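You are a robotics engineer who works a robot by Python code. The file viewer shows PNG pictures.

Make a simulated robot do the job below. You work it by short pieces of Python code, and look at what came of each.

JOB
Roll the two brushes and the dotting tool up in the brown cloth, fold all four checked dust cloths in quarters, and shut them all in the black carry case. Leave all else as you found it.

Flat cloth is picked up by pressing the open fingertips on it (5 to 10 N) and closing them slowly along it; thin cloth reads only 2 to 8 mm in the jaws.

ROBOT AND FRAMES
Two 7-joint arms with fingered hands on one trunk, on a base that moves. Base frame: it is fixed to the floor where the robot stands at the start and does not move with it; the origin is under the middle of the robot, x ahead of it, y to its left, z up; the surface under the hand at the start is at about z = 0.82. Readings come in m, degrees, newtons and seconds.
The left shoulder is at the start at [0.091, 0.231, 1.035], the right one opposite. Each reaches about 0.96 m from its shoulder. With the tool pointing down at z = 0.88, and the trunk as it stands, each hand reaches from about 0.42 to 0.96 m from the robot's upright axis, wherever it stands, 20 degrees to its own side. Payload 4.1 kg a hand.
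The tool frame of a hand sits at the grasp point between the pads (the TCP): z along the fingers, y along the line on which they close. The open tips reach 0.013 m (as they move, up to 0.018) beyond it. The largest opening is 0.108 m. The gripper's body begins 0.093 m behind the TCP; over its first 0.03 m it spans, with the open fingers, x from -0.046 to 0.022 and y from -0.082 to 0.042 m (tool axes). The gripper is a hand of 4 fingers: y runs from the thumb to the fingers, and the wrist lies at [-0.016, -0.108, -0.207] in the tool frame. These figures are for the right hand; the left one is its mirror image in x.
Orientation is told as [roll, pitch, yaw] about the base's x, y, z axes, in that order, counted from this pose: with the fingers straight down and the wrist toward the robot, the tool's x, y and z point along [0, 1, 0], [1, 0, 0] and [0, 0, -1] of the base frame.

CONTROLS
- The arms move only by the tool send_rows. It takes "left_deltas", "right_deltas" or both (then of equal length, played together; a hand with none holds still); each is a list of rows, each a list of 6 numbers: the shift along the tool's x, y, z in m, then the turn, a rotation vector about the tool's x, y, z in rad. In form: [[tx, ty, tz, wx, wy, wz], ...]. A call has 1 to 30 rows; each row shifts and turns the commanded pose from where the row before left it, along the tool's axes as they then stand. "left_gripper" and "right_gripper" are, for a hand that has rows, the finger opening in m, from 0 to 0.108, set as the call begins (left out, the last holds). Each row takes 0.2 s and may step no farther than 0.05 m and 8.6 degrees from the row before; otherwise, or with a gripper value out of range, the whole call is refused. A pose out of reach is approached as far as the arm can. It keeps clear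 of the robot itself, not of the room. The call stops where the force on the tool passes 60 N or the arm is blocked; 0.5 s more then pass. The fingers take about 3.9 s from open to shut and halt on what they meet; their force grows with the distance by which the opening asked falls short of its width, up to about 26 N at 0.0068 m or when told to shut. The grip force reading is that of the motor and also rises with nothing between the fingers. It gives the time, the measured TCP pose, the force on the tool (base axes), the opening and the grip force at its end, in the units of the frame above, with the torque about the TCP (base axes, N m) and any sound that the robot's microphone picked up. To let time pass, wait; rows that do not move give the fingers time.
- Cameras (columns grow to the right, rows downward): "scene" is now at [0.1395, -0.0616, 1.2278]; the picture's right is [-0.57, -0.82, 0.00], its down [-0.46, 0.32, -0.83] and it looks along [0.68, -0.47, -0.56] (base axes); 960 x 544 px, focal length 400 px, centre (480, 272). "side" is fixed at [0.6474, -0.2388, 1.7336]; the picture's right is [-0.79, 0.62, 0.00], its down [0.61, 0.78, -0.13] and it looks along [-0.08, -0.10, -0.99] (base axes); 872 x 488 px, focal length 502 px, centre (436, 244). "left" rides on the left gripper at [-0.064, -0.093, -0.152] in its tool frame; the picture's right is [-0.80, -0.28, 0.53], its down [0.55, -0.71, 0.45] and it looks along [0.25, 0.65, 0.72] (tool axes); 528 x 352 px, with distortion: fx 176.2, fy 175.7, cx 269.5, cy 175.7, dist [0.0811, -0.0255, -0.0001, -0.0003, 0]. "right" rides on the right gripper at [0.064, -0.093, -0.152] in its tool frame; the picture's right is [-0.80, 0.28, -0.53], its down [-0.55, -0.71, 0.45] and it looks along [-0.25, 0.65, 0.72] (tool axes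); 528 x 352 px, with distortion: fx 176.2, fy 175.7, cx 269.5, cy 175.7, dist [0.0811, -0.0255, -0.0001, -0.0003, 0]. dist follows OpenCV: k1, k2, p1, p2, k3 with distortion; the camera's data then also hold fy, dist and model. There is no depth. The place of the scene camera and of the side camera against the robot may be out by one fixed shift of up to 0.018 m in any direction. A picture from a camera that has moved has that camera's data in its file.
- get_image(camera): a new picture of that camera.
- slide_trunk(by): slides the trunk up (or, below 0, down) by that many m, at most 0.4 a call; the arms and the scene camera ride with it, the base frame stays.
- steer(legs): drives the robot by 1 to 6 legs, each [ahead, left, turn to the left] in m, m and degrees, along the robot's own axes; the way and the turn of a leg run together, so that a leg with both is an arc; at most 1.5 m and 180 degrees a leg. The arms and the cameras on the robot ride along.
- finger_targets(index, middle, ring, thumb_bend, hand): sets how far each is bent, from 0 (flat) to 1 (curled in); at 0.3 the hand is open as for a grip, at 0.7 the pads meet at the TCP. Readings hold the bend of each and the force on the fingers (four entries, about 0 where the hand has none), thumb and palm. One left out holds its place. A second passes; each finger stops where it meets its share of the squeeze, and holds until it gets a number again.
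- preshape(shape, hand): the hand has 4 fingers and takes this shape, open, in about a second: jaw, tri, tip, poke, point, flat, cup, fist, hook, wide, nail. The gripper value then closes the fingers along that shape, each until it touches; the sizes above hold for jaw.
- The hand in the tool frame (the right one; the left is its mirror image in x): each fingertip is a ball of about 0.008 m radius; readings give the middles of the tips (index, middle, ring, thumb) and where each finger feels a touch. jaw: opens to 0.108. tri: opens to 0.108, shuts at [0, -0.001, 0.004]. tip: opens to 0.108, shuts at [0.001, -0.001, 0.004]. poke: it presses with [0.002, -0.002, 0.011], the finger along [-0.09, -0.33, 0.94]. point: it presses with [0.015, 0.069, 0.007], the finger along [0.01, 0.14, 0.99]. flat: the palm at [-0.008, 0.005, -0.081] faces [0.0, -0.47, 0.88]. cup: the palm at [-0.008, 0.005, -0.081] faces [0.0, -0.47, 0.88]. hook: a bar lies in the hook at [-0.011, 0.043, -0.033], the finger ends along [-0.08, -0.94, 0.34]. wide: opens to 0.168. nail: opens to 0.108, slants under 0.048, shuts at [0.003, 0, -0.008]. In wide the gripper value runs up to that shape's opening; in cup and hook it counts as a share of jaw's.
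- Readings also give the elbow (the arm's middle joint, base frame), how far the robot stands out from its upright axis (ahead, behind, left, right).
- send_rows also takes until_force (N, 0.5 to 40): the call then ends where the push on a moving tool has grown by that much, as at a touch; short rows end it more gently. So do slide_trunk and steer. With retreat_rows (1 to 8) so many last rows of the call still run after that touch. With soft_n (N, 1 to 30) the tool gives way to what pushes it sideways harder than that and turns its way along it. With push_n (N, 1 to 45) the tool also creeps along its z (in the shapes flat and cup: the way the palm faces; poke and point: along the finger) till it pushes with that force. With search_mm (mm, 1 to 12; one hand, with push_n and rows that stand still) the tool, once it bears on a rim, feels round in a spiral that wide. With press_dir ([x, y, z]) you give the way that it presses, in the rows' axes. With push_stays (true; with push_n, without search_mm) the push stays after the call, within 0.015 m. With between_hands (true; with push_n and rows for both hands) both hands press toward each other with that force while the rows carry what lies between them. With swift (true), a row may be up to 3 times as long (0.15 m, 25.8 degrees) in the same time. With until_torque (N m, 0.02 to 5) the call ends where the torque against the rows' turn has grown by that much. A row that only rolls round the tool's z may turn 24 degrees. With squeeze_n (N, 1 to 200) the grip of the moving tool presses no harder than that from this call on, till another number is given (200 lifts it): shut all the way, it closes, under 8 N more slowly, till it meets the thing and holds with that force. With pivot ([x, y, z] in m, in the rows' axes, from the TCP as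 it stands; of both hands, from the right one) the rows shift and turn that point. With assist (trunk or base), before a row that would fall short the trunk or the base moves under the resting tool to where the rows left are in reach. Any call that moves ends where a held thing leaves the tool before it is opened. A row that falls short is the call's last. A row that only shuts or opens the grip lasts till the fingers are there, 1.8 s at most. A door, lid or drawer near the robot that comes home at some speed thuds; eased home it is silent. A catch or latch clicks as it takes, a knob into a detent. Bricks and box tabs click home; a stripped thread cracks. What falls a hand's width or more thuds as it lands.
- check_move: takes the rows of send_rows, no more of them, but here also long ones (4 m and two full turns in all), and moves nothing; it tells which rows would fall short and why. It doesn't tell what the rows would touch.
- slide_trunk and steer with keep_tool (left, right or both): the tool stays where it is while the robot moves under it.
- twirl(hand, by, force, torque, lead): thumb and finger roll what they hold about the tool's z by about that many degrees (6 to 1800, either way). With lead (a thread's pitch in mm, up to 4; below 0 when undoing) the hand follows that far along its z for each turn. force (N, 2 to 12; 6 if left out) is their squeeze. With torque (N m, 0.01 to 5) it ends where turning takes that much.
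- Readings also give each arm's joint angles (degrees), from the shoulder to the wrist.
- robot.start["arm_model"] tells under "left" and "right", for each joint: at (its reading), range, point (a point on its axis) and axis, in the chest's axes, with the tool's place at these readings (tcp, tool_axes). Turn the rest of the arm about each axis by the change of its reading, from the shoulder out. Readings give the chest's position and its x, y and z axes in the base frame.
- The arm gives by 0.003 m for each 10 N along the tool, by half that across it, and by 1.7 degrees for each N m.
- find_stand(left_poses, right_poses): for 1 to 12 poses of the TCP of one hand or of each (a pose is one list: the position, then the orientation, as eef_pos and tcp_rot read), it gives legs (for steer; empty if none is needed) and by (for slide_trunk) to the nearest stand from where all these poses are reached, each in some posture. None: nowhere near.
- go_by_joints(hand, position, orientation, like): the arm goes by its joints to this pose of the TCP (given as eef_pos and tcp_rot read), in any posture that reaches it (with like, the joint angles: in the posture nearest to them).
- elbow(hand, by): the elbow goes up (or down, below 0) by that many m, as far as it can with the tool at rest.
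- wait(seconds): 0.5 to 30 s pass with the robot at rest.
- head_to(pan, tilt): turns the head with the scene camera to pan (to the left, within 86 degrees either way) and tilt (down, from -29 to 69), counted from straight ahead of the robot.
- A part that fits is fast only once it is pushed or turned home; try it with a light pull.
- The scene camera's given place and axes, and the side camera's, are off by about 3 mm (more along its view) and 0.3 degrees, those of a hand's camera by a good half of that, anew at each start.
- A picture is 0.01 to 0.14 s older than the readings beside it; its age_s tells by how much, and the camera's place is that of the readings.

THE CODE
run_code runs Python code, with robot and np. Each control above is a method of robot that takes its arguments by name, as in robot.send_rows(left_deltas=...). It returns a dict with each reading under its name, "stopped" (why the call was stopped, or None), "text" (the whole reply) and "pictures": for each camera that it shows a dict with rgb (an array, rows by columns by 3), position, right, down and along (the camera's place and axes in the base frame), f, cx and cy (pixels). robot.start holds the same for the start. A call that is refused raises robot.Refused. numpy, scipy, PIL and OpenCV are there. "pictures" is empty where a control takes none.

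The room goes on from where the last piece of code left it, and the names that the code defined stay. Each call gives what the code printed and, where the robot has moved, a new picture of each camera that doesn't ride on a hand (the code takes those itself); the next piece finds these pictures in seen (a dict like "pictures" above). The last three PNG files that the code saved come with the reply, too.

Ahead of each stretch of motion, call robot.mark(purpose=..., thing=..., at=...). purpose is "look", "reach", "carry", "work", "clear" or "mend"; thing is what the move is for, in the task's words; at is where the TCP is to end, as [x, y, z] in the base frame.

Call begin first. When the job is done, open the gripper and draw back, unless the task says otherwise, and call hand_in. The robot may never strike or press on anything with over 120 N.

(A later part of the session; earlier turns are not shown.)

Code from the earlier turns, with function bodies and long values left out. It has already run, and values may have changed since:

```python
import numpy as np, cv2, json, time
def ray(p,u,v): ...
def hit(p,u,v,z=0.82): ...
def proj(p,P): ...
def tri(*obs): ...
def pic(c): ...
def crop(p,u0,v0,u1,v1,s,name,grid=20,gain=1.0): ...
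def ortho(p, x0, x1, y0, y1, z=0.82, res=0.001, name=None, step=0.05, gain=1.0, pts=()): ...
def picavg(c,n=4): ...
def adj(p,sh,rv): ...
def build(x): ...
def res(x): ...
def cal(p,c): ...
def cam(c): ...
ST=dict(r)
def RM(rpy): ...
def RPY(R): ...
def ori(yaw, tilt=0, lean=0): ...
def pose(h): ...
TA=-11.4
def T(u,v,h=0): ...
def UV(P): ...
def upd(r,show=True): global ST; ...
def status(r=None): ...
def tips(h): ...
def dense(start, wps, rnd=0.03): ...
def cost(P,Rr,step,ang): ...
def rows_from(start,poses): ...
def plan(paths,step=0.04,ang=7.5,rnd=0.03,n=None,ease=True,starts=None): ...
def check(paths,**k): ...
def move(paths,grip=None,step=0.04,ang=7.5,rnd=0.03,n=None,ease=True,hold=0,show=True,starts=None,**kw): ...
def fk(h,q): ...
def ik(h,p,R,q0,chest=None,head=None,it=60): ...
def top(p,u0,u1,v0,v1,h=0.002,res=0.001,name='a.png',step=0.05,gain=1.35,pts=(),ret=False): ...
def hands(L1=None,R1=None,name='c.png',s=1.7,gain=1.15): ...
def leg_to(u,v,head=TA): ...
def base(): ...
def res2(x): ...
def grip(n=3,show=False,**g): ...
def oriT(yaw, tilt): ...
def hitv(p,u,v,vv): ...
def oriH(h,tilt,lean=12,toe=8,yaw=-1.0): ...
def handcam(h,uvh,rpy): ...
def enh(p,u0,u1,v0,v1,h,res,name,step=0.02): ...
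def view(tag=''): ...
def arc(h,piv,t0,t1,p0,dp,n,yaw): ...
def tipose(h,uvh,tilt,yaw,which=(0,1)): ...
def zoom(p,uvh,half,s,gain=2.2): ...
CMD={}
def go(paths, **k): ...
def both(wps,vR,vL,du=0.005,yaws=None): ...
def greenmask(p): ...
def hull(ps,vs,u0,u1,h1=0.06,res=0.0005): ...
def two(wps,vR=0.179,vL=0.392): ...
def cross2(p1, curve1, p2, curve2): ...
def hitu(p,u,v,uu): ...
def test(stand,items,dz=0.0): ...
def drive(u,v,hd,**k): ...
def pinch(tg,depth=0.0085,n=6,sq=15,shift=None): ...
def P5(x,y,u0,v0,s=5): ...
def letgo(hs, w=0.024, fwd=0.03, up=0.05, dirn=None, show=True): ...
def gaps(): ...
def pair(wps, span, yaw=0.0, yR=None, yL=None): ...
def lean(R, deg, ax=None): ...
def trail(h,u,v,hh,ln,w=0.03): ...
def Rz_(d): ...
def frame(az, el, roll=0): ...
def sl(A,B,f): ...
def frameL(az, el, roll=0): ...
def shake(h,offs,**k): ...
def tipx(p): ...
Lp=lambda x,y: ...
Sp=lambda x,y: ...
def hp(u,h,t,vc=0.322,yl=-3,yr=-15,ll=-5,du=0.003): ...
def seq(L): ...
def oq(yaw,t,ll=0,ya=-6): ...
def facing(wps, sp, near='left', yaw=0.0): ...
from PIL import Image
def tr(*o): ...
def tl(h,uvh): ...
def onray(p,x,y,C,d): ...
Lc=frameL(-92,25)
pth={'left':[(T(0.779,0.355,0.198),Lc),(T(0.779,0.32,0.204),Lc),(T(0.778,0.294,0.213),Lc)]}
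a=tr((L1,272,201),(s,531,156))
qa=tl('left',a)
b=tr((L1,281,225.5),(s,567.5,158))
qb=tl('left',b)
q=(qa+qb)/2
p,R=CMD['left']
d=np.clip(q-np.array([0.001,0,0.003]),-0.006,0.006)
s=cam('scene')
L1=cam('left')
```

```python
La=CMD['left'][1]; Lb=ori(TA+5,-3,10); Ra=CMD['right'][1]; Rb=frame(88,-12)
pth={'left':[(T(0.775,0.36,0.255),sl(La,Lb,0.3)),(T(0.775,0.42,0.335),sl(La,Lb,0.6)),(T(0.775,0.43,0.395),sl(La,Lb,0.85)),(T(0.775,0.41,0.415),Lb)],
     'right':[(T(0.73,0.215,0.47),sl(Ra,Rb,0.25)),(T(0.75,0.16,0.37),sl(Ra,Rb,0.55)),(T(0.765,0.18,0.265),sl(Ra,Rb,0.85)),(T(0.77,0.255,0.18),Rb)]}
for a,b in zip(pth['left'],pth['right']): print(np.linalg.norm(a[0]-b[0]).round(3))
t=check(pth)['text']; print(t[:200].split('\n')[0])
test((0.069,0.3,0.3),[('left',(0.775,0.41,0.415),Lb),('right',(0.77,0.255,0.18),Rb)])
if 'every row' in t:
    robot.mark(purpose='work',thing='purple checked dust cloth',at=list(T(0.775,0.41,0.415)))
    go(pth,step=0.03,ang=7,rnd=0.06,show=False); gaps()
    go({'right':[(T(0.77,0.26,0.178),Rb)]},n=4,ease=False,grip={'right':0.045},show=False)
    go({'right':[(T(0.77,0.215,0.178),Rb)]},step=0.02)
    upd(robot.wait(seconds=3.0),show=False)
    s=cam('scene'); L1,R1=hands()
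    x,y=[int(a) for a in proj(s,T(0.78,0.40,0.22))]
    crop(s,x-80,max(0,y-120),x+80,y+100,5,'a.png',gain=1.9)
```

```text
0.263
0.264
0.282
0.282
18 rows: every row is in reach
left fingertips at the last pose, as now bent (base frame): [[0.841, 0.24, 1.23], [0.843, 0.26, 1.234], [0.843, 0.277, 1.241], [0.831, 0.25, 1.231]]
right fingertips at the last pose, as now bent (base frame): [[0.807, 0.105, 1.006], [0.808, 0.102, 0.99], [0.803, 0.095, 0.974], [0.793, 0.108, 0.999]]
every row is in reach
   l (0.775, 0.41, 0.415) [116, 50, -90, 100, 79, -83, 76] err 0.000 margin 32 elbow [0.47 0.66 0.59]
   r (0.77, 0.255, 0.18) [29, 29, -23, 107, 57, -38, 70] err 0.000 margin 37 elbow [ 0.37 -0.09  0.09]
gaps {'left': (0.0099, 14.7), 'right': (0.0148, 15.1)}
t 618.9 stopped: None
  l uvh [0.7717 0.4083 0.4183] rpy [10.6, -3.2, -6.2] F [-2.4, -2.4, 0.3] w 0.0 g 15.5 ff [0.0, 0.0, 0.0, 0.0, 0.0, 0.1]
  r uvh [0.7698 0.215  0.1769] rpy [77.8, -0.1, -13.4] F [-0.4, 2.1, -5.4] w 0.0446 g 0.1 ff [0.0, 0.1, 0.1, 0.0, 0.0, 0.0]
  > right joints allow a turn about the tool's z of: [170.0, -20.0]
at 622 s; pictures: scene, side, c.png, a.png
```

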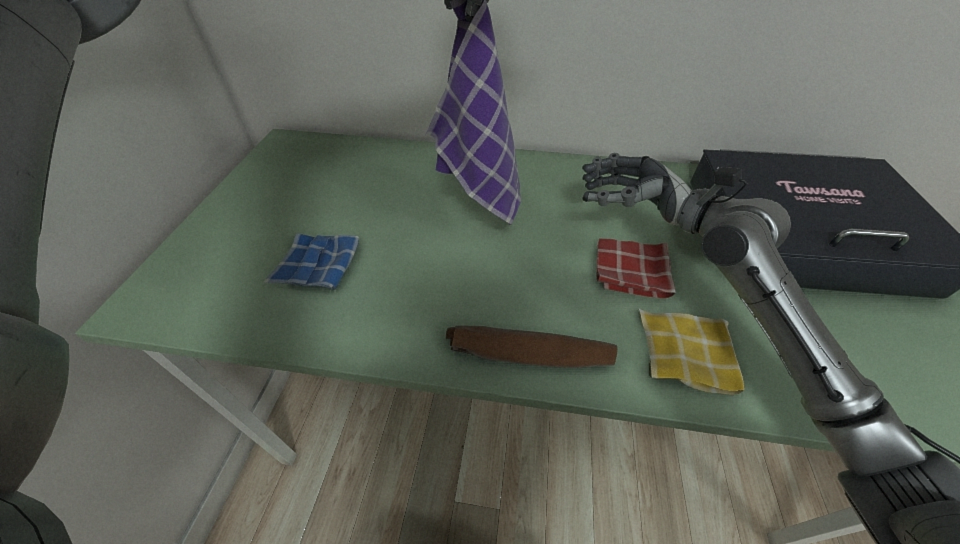

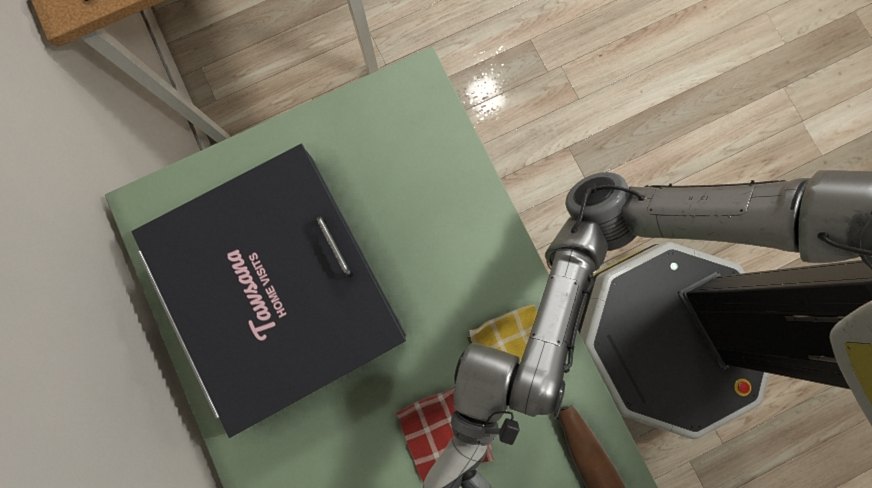

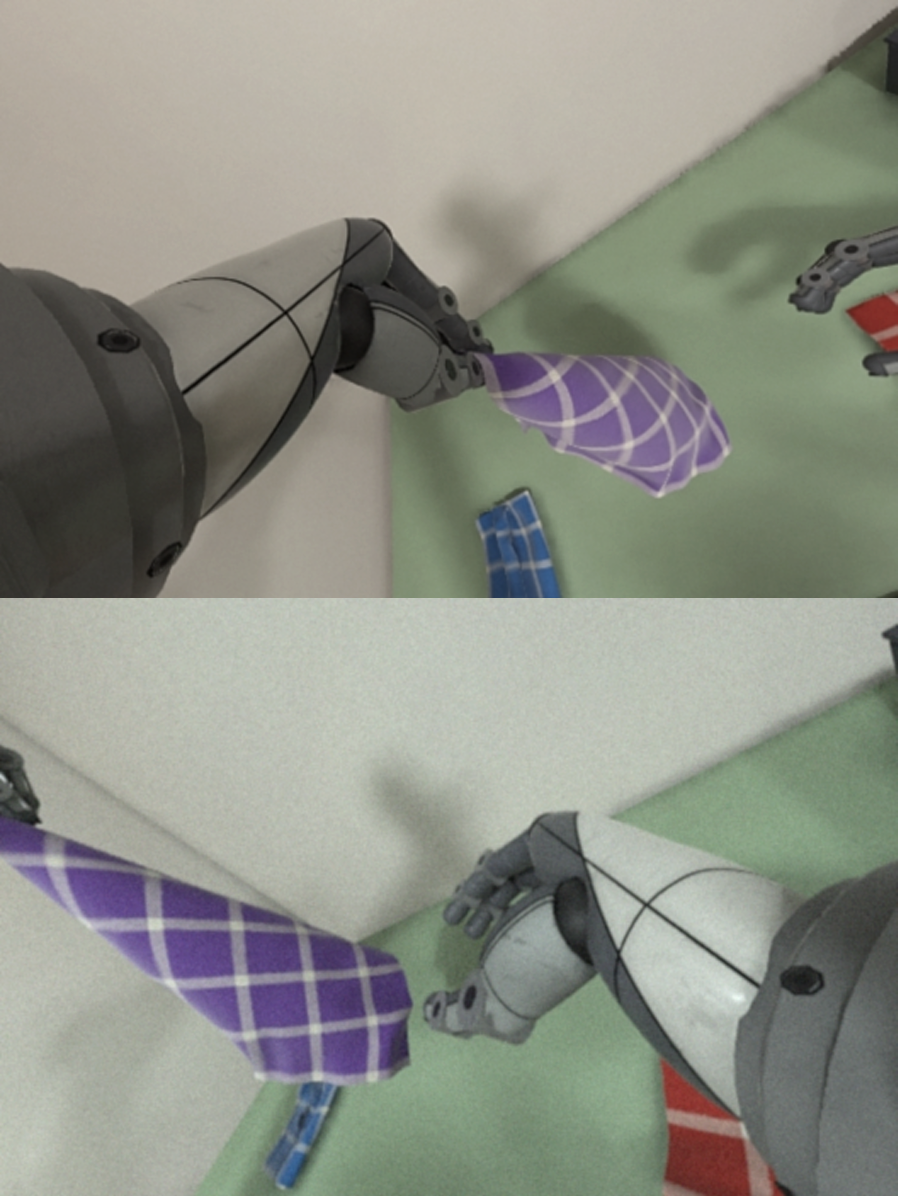

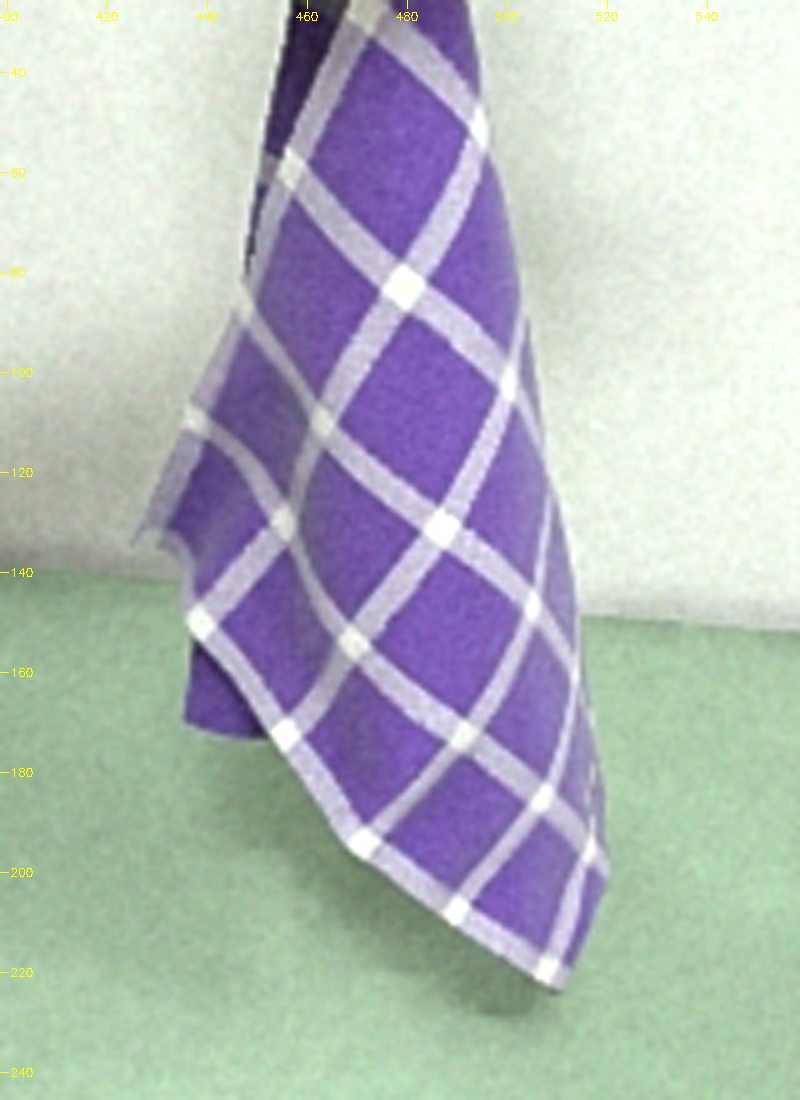

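```python
items=[]
for P in ((0.775,0.42,0.42),(0.70,0.48,0.42)):
    for y,t,l in ((100,-20,0),(80,-20,20),(60,-10,35),(30,0,45),(10,0,55),(60,-35,35),(100,-40,10)):
        print(y,t,l,end=''); test((0.069,0.3,0.3),[('left',P,ori(TA+y,t,l))])
print(robot.start['arm_model']['left'])
```

```text
100 -20 0   l (0.775, 0.42, 0.42) [124, 9, -128, 43, 115, -115, 129] err 0.039 margin 0 elbow [0.48 0.4  0.57]
80 -20 20   l (0.775, 0.42, 0.42) [120, 6, -127, 35, 106, -115, 101] err 0.054 margin 0 elbow [0.49 0.39 0.53]
60 -10 35   l (0.775, 0.42, 0.42) [120, 9, -123, 39, 104, -115, 80] err 0.024 margin 0 elbow [0.49 0.41 0.55]
30 0 45   l (0.775, 0.42, 0.42) [125, 20, -116, 65, 97, -106, 64] err 0.000 margin 9 elbow [0.48 0.46 0.6 ]
10 0 55   l (0.775, 0.42, 0.42) [127, 26, -115, 82, 84, -99, 57] err 0.000 margin 15 elbow [0.47 0.5  0.62]
60 -35 35   l (0.775, 0.42, 0.42) [123, 6, -134, 52, 98, -115, 95] err 0.023 margin 0 elbow [0.48 0.39 0.55]
100 -40 10   l (0.775, 0.42, 0.42) [114, -1, -128, 27, 90, -115, 109] err 0.141 margin 0 elbow [0.49 0.34 0.43]
100 -20 0   l (0.7, 0.48, 0.42) [137, 25, -130, 81, 123, -111, 146] err 0.000 margin 3 elbow [0.43 0.48 0.67]
80 -20 20   l (0.7, 0.48, 0.42) [134, 25, -129, 79, 118, -114, 122] err 0.000 margin 1 elbow [0.45 0.48 0.66]
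60 -10 35   l (0.7, 0.48, 0.42) [133, 27, -125, 80, 113, -111, 99] err 0.000 margin 3 elbow [0.45 0.5  0.66]
30 0 45   l (0.7, 0.48, 0.42) [133, 35, -118, 94, 100, -103, 77] err 0.000 margin 11 elbow [0.44 0.55 0.67]
10 0 55   l (0.7, 0.48, 0.42) [133, 38, -117, 106, 86, -100, 68] err 0.000 margin 15 elbow [0.44 0.57 0.67]
60 -35 35   l (0.7, 0.48, 0.42) [136, 18, -135, 87, 108, -113, 113] err 0.000 margin 2 elbow [0.44 0.44 0.65]
100 -40 10   l (0.7, 0.48, 0.42) [132, 10, -144, 68, 125, -115, 131] err 0.046 margin 0 elbow [0.46 0.4  0.61]
{'at': [107.77, 34.05, -71.51, 73.97, -104.19, 84.76, -116.52], 'range': [[-66.0, 170.0], [-23.0, 147.0], [-147.0, 147.0], [2.0, 144.0], [-164.0, 164.0], [-115.0, 115.0], [-172.0, 172.0]], 'point': [[0.0666, 0.1678, 0.0002], [0.0873, 0.2331, 0.0272], [0.1918, 0.2551, 0.0694], [0.441, 0.2755, 0.1711], [0.5104, 0.1958, 0.2025], [0.556, -0.0332, 0.2122], [0.5894, -0.0333, 0.1685]], 'axis': [[0.001, -0.956, -0.2934], [-0.3082, -0.2795, 0.9094], [-0.9102, -0.1915, -0.3673], [0.38, -0.0333, -0.9244], [-0.4097, 0.8899, -0.2005], [0.7108, 0.4492, 0.5413], [-0.6068, 0.0024, 0.7948]], 'slides': [False, False, False, False, False, False, False], 'tcp': [0.6656, -0.0501, 0.006], 'tool_axes': [[-0.0011, 1.0, -0.0038], [1.0, 0.0011, 0.0063], [0.0063, -0.0038, -1.0]]}
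at 622 s; pictures: none, as the robot has not moved
```

```python
Lb=ori(TA+50,0,42)
pth={'left':[(T(0.745,0.45,0.42),Lb)]}
t=check(pth)['text']; print(t[:200].split('\n')[0])
if 'every row' in t:
    robot.mark(purpose='work',thing='purple checked dust cloth',at=list(T(0.745,0.45,0.42)))
    go(pth,ang=4,step=0.012)
    upd(robot.wait(seconds=2.5),show=False)
    s=cam('scene'); L1,R1=hands()
    x,y=[int(a) for a in proj(s,T(0.745,0.45,0.22))]
    crop(s,x-80,max(0,y-120),x+80,y+100,5,'a.png',gain=1.9)
```

```text
9 rows: every row is in reach
left fingertips at the last pose, as now bent (base frame): [[0.824, 0.292, 1.23], [0.814, 0.304, 1.244], [0.806, 0.311, 1.259], [0.812, 0.29, 1.237]]
every row is in reach
t 626.3 stopped: None
  l uvh [0.7411 0.4483 0.4226] rpy [41.8, -0.3, 38.8] F [-3.3, -3.9, 0.3] w 0.0 g 15.2 ff [0.0, 0.1, 0.0, 0.1, 0.0, 0.0]
  r uvh [0.7693 0.2154 0.1765] rpy [77.8, -0.1, -13.4] F [-0.5, 2.1, -3.2] w 0.0446 g 0.0 ff [0.1, 0.1, 0.0, 0.1, 0.1, 0.0]
  > left joints allow a turn about the tool's z of: [110.0, -20.0]
at 630 s; pictures: scene, side, c.png, a.png
```

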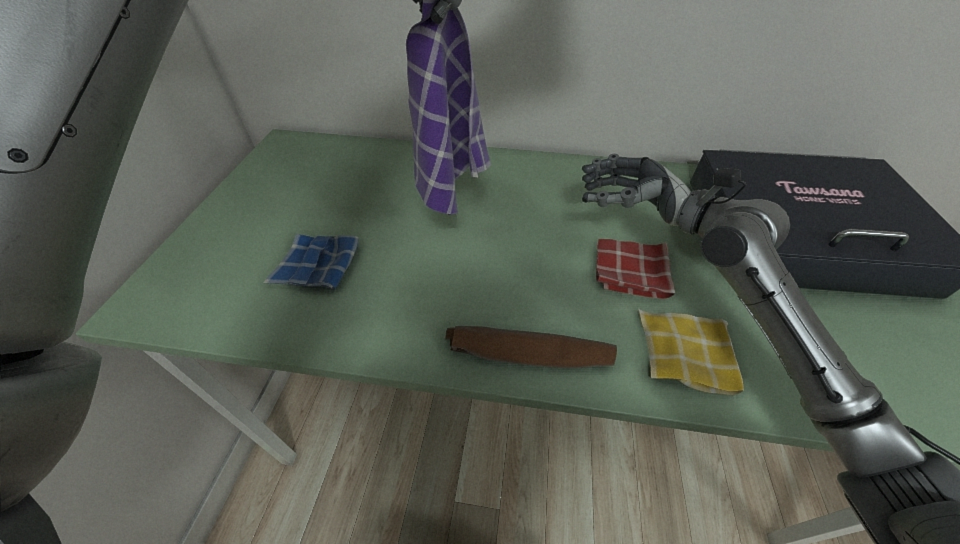

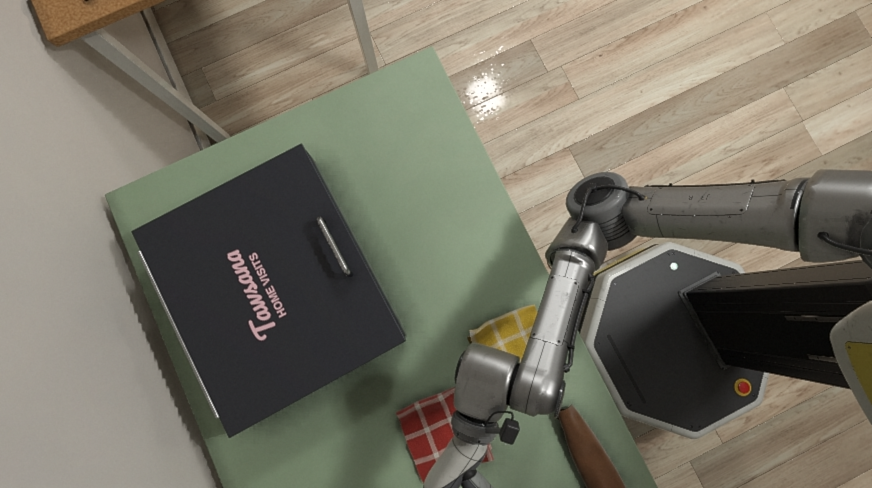

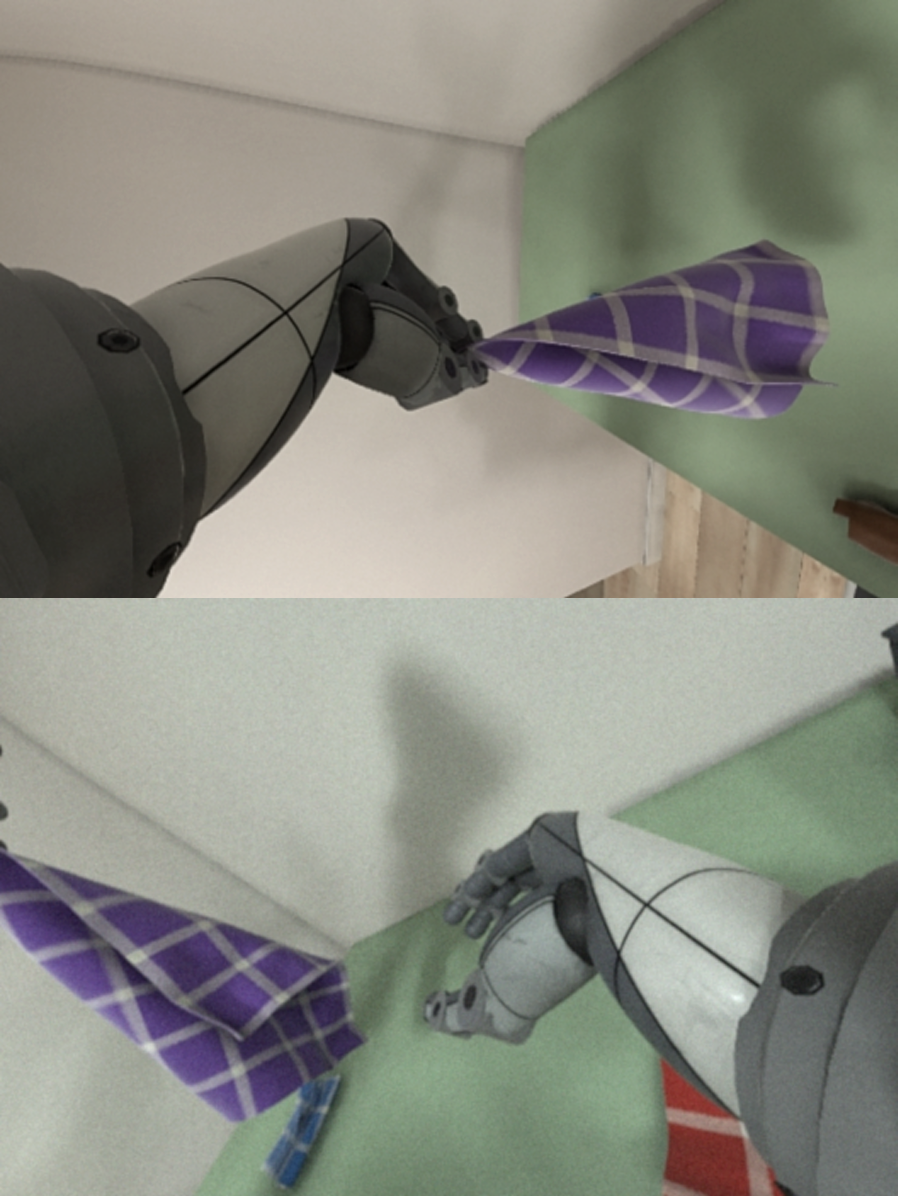

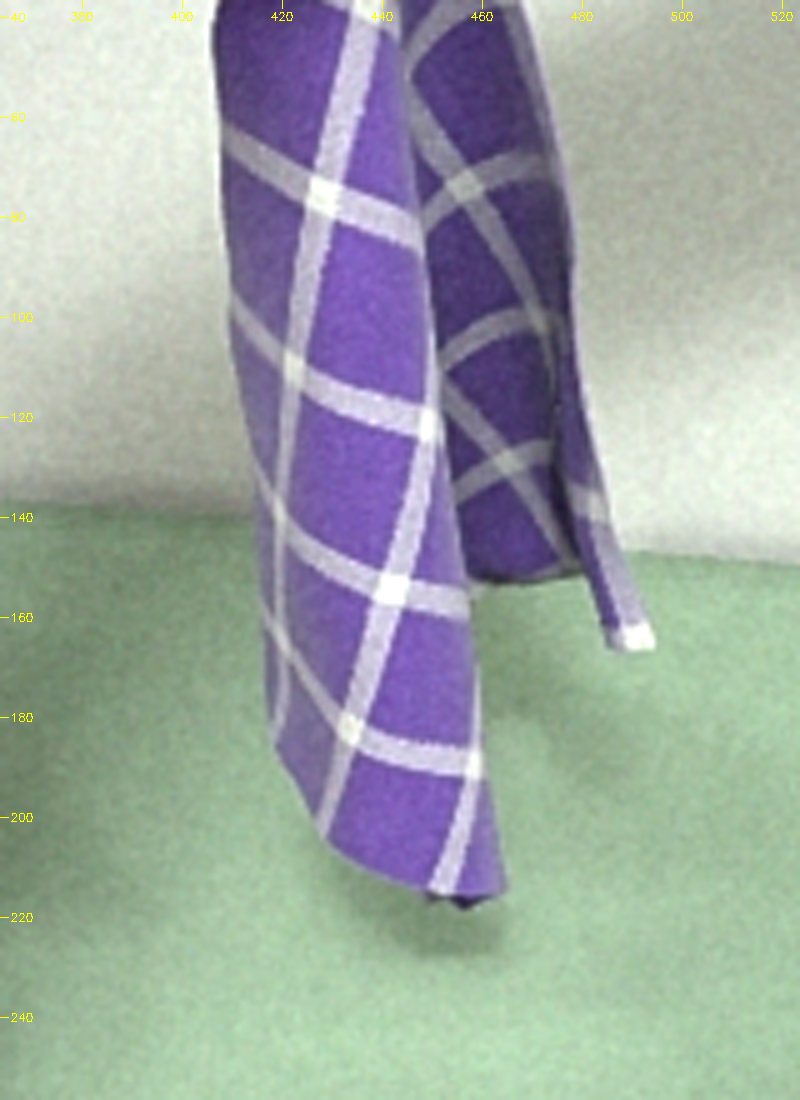

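```python
upd(robot.wait(seconds=2.5),show=False)
s=cam('scene'); L1=cam('left'); R1=cam('right')
crop(L1,400,130,510,260,7,'a.png',grid=10,gain=1.5)
crop(s,440,100,520,200,9,'b.png',grid=10,gain=1.9)
crop(R1,80,180,230,315,6,'c.png',grid=10,gain=1.3)
```

```text
at 636 s; pictures: scene, side, a.png, b.png, c.png
```

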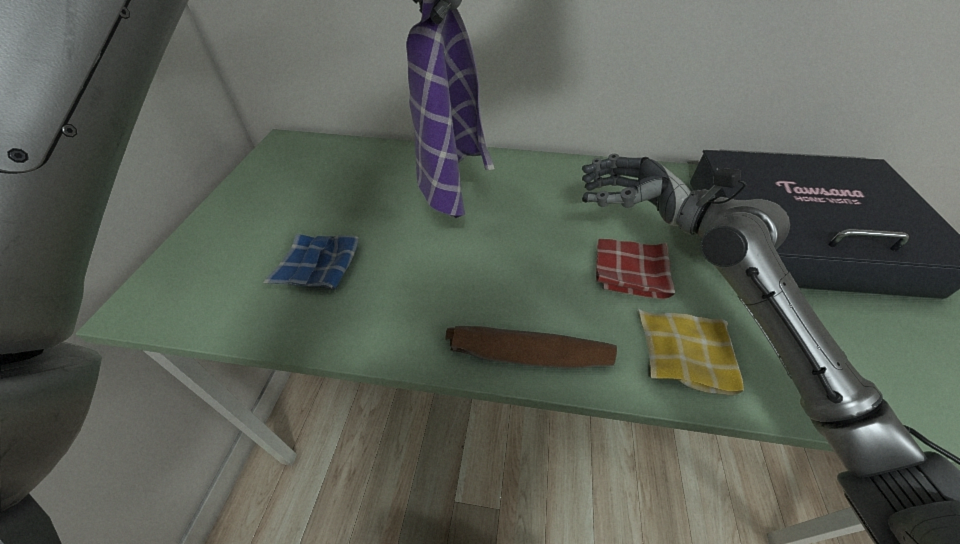

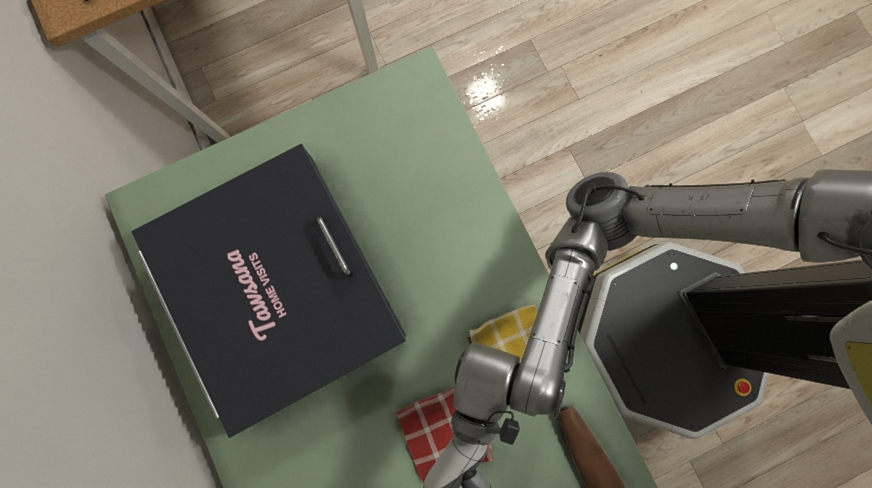

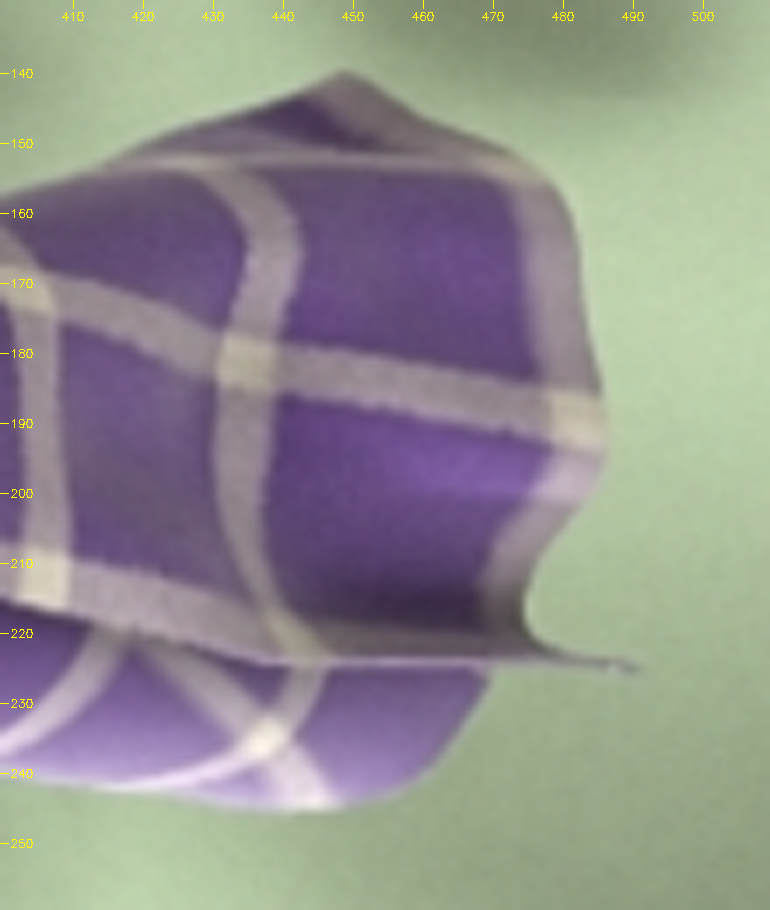

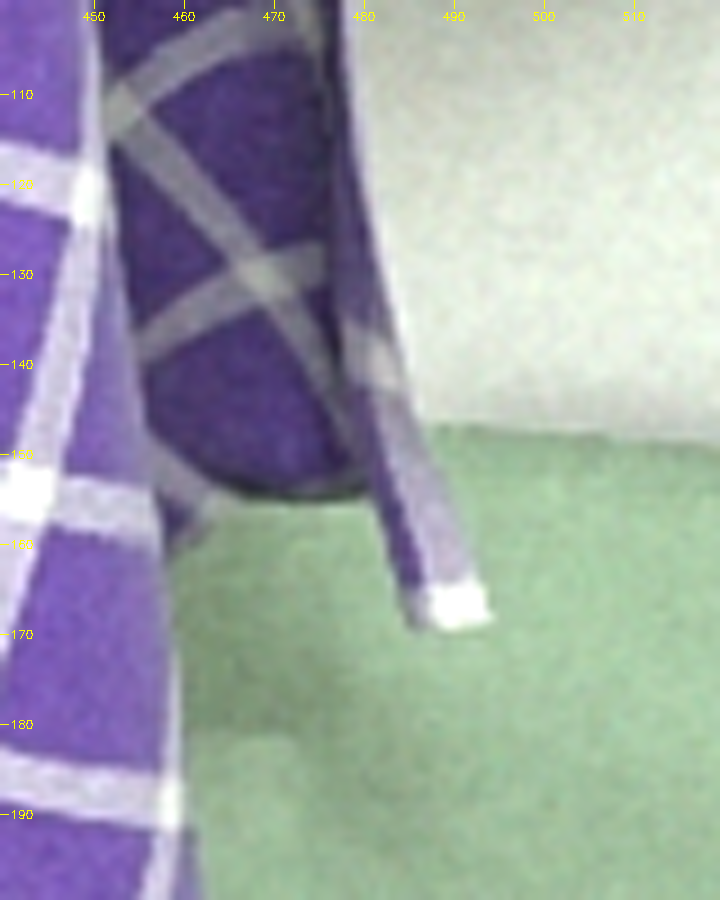

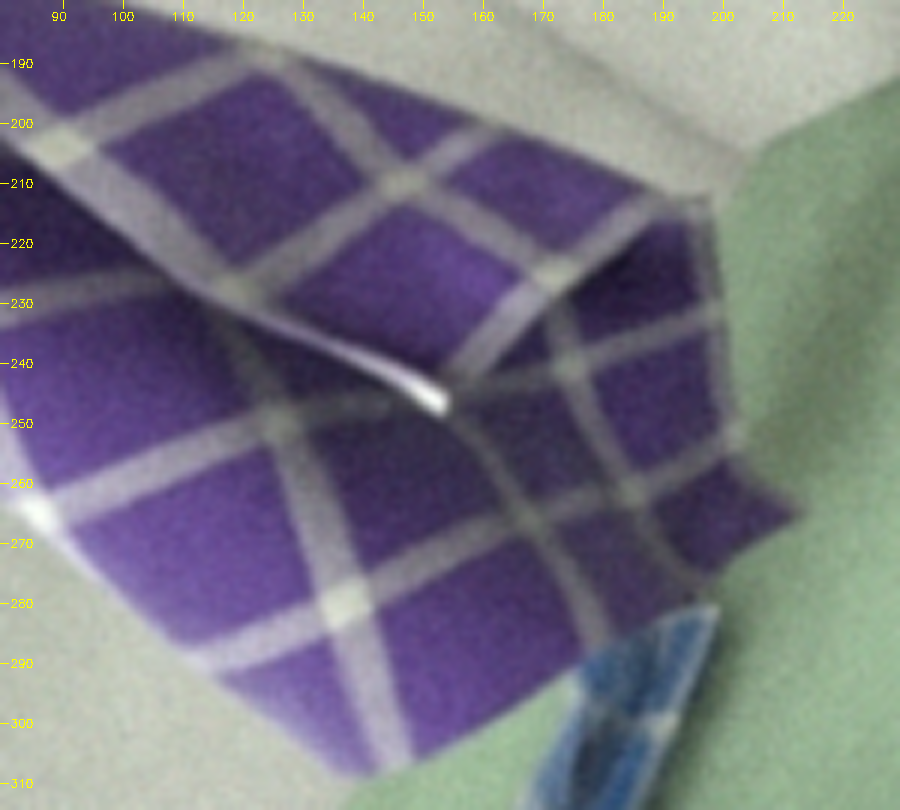

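```python
print('tip'); tr((L1,491,225),(s,494.5,169),(R1,153,246.5))
print('up1'); a=tr((L1,442,222),(s,481,139.5),(R1,118.5,228))
print('low1'); b=tr((L1,482,189.5),(R1,172,225))
print('X'); c=tr((L1,435,181.5),(R1,146.5,210))
print('low2'); tr((L1,474,153),(R1,189,213.5))
print('Nflank'); tr((s,459,189),(R1,137.5,280),(L1,437.5,235)); tr((s,449.5,122),(R1,85,265))
print((a+b)/2)
test((0.069,0.3,0.3),[('right',(0.745,0.40,0.225),frame(az,el)) for az in (20,35,50) for el in (-10,-25)])
```

```text
tip
[0.728 0.37  0.218] [0.0006 0.001  0.001 ]
up1
[0.733 0.389 0.263] [0.002  0.002  0.0017]
low1
[0.764 0.38  0.214] [0.0005 0.0005]
X
[0.771 0.4   0.253] [0.0004 0.0004]
low2
[0.8   0.395 0.199] [0.0021 0.0021]
Nflank
[0.696 0.419 0.2  ] [0.0006 0.0008 0.0003]
[0.702 0.431 0.279] [0.0207 0.0207]
[0.7482 0.3842 0.2384]
   r (0.745, 0.4, 0.225) [34, -13, -43, 86, -61, -83, 147] err 0.000 margin 9 elbow [0.35 0.19 0.07]
   r (0.745, 0.4, 0.225) [40, -16, -40, 87, -50, -95, 132] err 0.000 margin 7 elbow [0.38 0.21 0.1 ]
   r (0.745, 0.4, 0.225) [30, -8, -42, 96, -51, -70, 138] err 0.000 margin 14 elbow [0.34 0.16 0.05]
   r (0.745, 0.4, 0.225) [37, -9, -41, 98, -38, -86, 124] err 0.000 margin 14 elbow [0.38 0.17 0.08]
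   r (0.745, 0.4, 0.225) [27, -4, -38, 103, -34, -58, 125] err 0.000 margin 18 elbow [0.34 0.13 0.04]
   r (0.745, 0.4, 0.225) [36, -2, -40, 106, -23, -78, 116] err 0.000 margin 21 elbow [0.39 0.12 0.07]
at 636 s; pictures: none, as the robot has not moved
```

```python
Rc=frame(45,-12); Ra=CMD['right'][1]; C=T(0.747,0.388,0.237); zz=Rc[:,2]
pth={'right':[(T(0.725,0.27,0.22),sl(Ra,Rc,0.6)),(C-zz*0.065,Rc)]}
t=check(pth)['text']; print(t[:200].split('\n')[0])
robot.mark(purpose='reach',thing='purple checked dust cloth',at=list(C))
go(pth,step=0.02,ang=6,rnd=0.03)
el=UV(np.array(ST['right_elbow'])); print(el, np.hypot(0.455-el[0],max(el[2],0)))
s=cam('scene'); L1,R1=hands()
```

```text
7 rows: every row is in reach
right fingertips at the last pose, as now bent (base frame): [[0.778, 0.176, 1.08], [0.774, 0.174, 1.061], [0.769, 0.169, 1.044], [0.741, 0.225, 1.068]]
every row is in reach
t 639.3 stopped: None
  l uvh [0.741  0.4492 0.4225] rpy [41.8, -0.2, 38.8] F [-3.0, -2.9, -0.3] w 0.0 g 15.4 ff [0.0, 0.0, 0.1, 0.0, 0.1, 0.0]
  r uvh [0.7018 0.3433 0.2487] rpy [78.0, 0.2, -56.3] F [-1.4, 3.1, -4.4] w 0.0446 g 0.1 ff [0.0, 0.0, 0.0, 0.0, 0.0, 0.0]
  > right joints allow a turn about the tool's z of: [20.0, -280.0]
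[0.3335 0.0916 0.0365] 0.12689326829594402
at 639 s; pictures: scene, side, c.png
```

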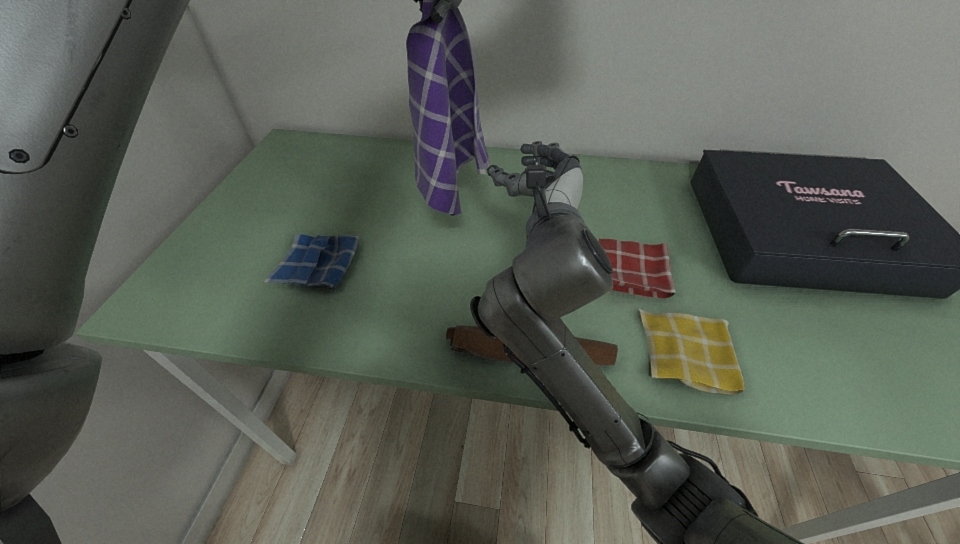

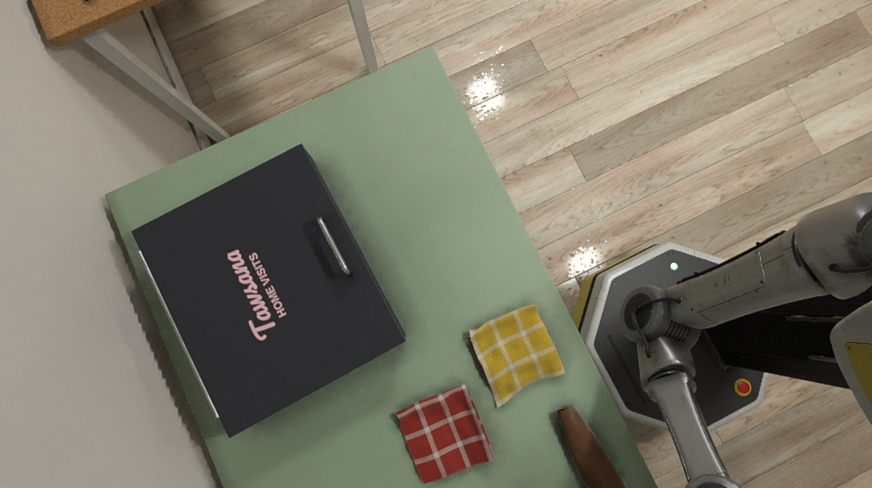

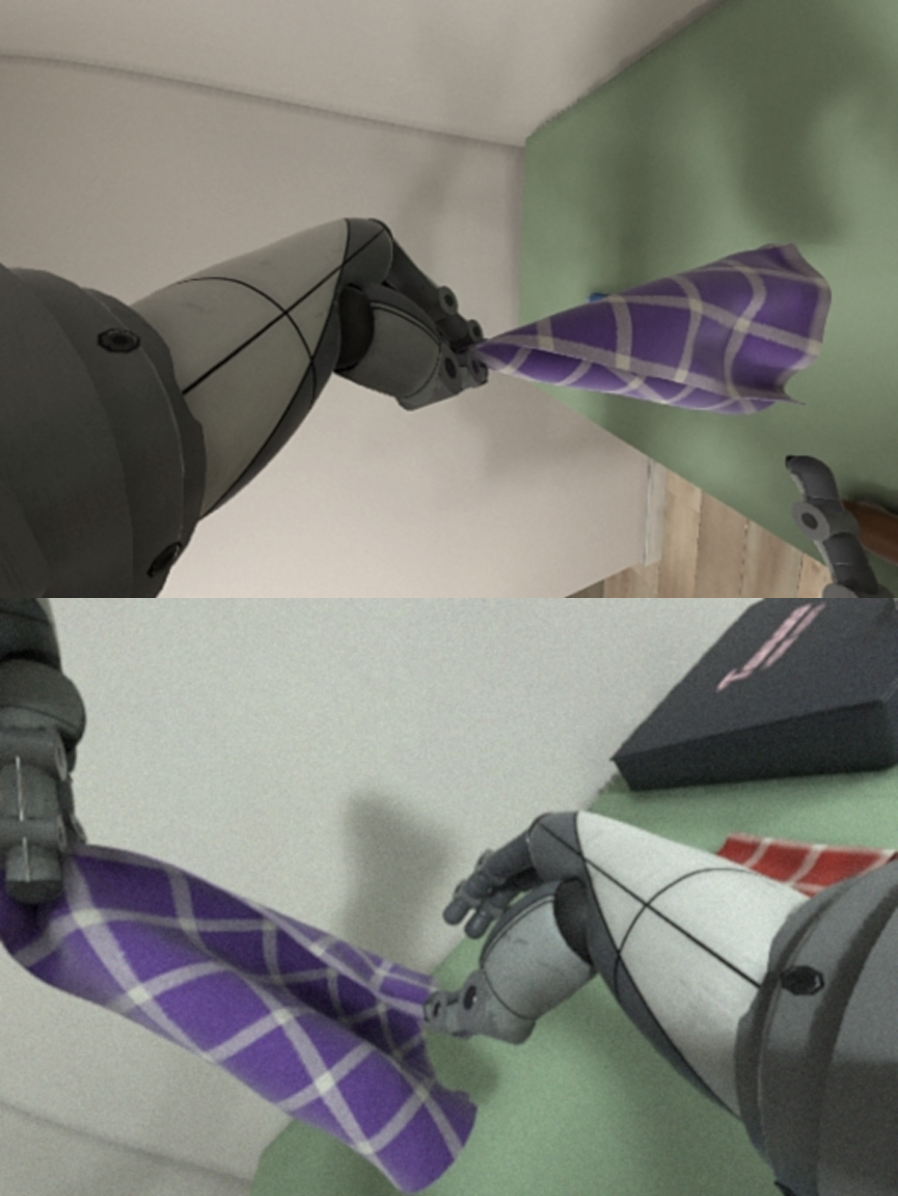

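```python
import time
ims=[];ims2=[];PL=[];PS=[]
for i in range(6):
    a=cam('scene'); b=cam('left'); PS.append(a); PL.append(b)
    ims.append(np.clip(cv2.resize(a['rgb'][120:200,460:510],None,fx=4,fy=4,interpolation=cv2.INTER_CUBIC)*1.9,0,255).astype(np.uint8))
    ims2.append(np.clip(cv2.resize(b['rgb'][170:250,450:500],None,fx=4,fy=4,interpolation=cv2.INTER_CUBIC)*1.5,0,255).astype(np.uint8))
    time.sleep(0.12)
Image.fromarray(np.vstack([np.hstack(ims),np.hstack(ims2)])).save('a.png')
```

```text
at 639 s; pictures: a.png
```

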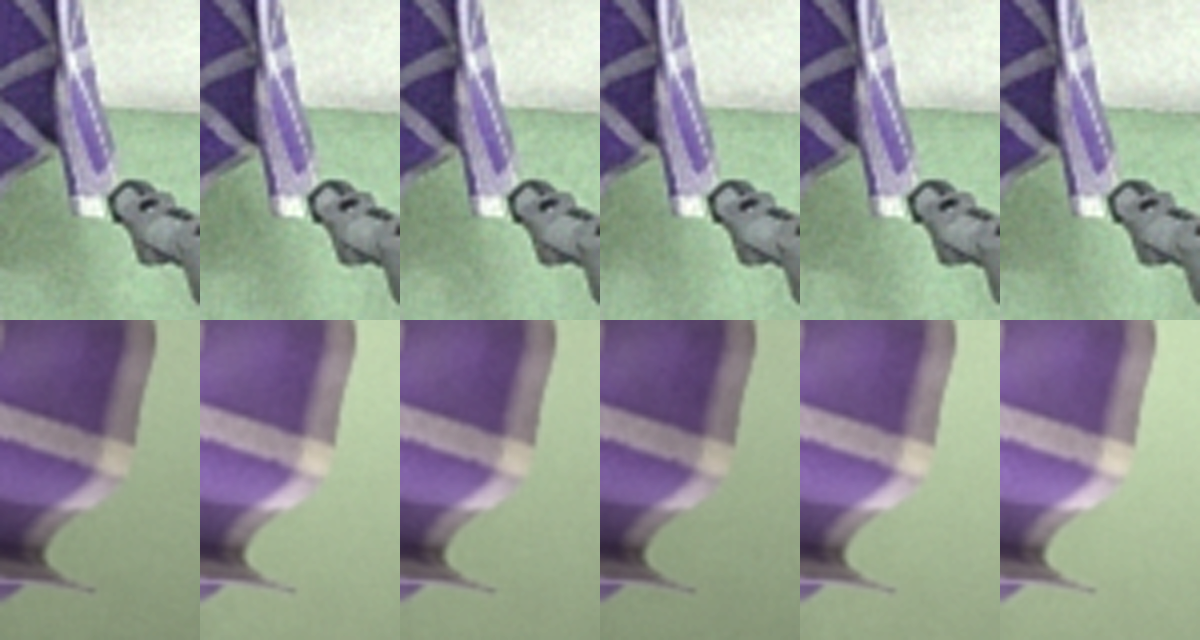

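```python
s=PS[0]; L1=PL[0]
tB=tr((s,486.5,174),(L1,473.5,237.5))
d=(tB-np.array([0.728,0.37,0.218]))/2; print(d)
C=T(*(np.array([0.747,0.388,0.237])+d))
go({'right':[(C-zz*0.03,Rc),(C-zz*0.002,Rc)]},grip={'right':0.05},step=0.012,rnd=0.02)
el=UV(np.array(ST['right_elbow'])); print(el, np.hypot(0.455-el[0],max(el[2],0)))
s=cam('scene'); L1=cam('left'); R1=cam('right')
crop(L1,400,130,528,290,6,'a.png',grid=10,gain=1.5)
crop(s,440,110,530,210,9,'b.png',grid=10,gain=1.9)
crop(R1,170,130,330,290,6,'c.png',grid=10,gain=1.3)
```

```text
[0.711 0.381 0.218] [0.0005 0.0005]
[-0.0084  0.0056  0.    ]
t 641.2 stopped: None
  l uvh [0.7409 0.4493 0.4226] rpy [41.8, -0.2, 38.8] F [-3.4, -3.0, 0.7] w 0.0 g 15.5 ff [0.1, 0.0, 0.0, 0.1, 0.0, 0.1]
  r uvh [0.7366 0.3926 0.2354] rpy [78.0, 0.1, -56.2] F [-1.8, 0.6, -1.9] w 0.049 g 0.0 ff [0.0, 0.0, 0.1, 0.0, 0.1, 0.0]
  > right joints allow a turn about the tool's z of: [40.0, -270.0]
[0.3894 0.0775 0.0725] 0.09779653393790205
at 642 s; pictures: scene, side, a.png, b.png, c.png
```

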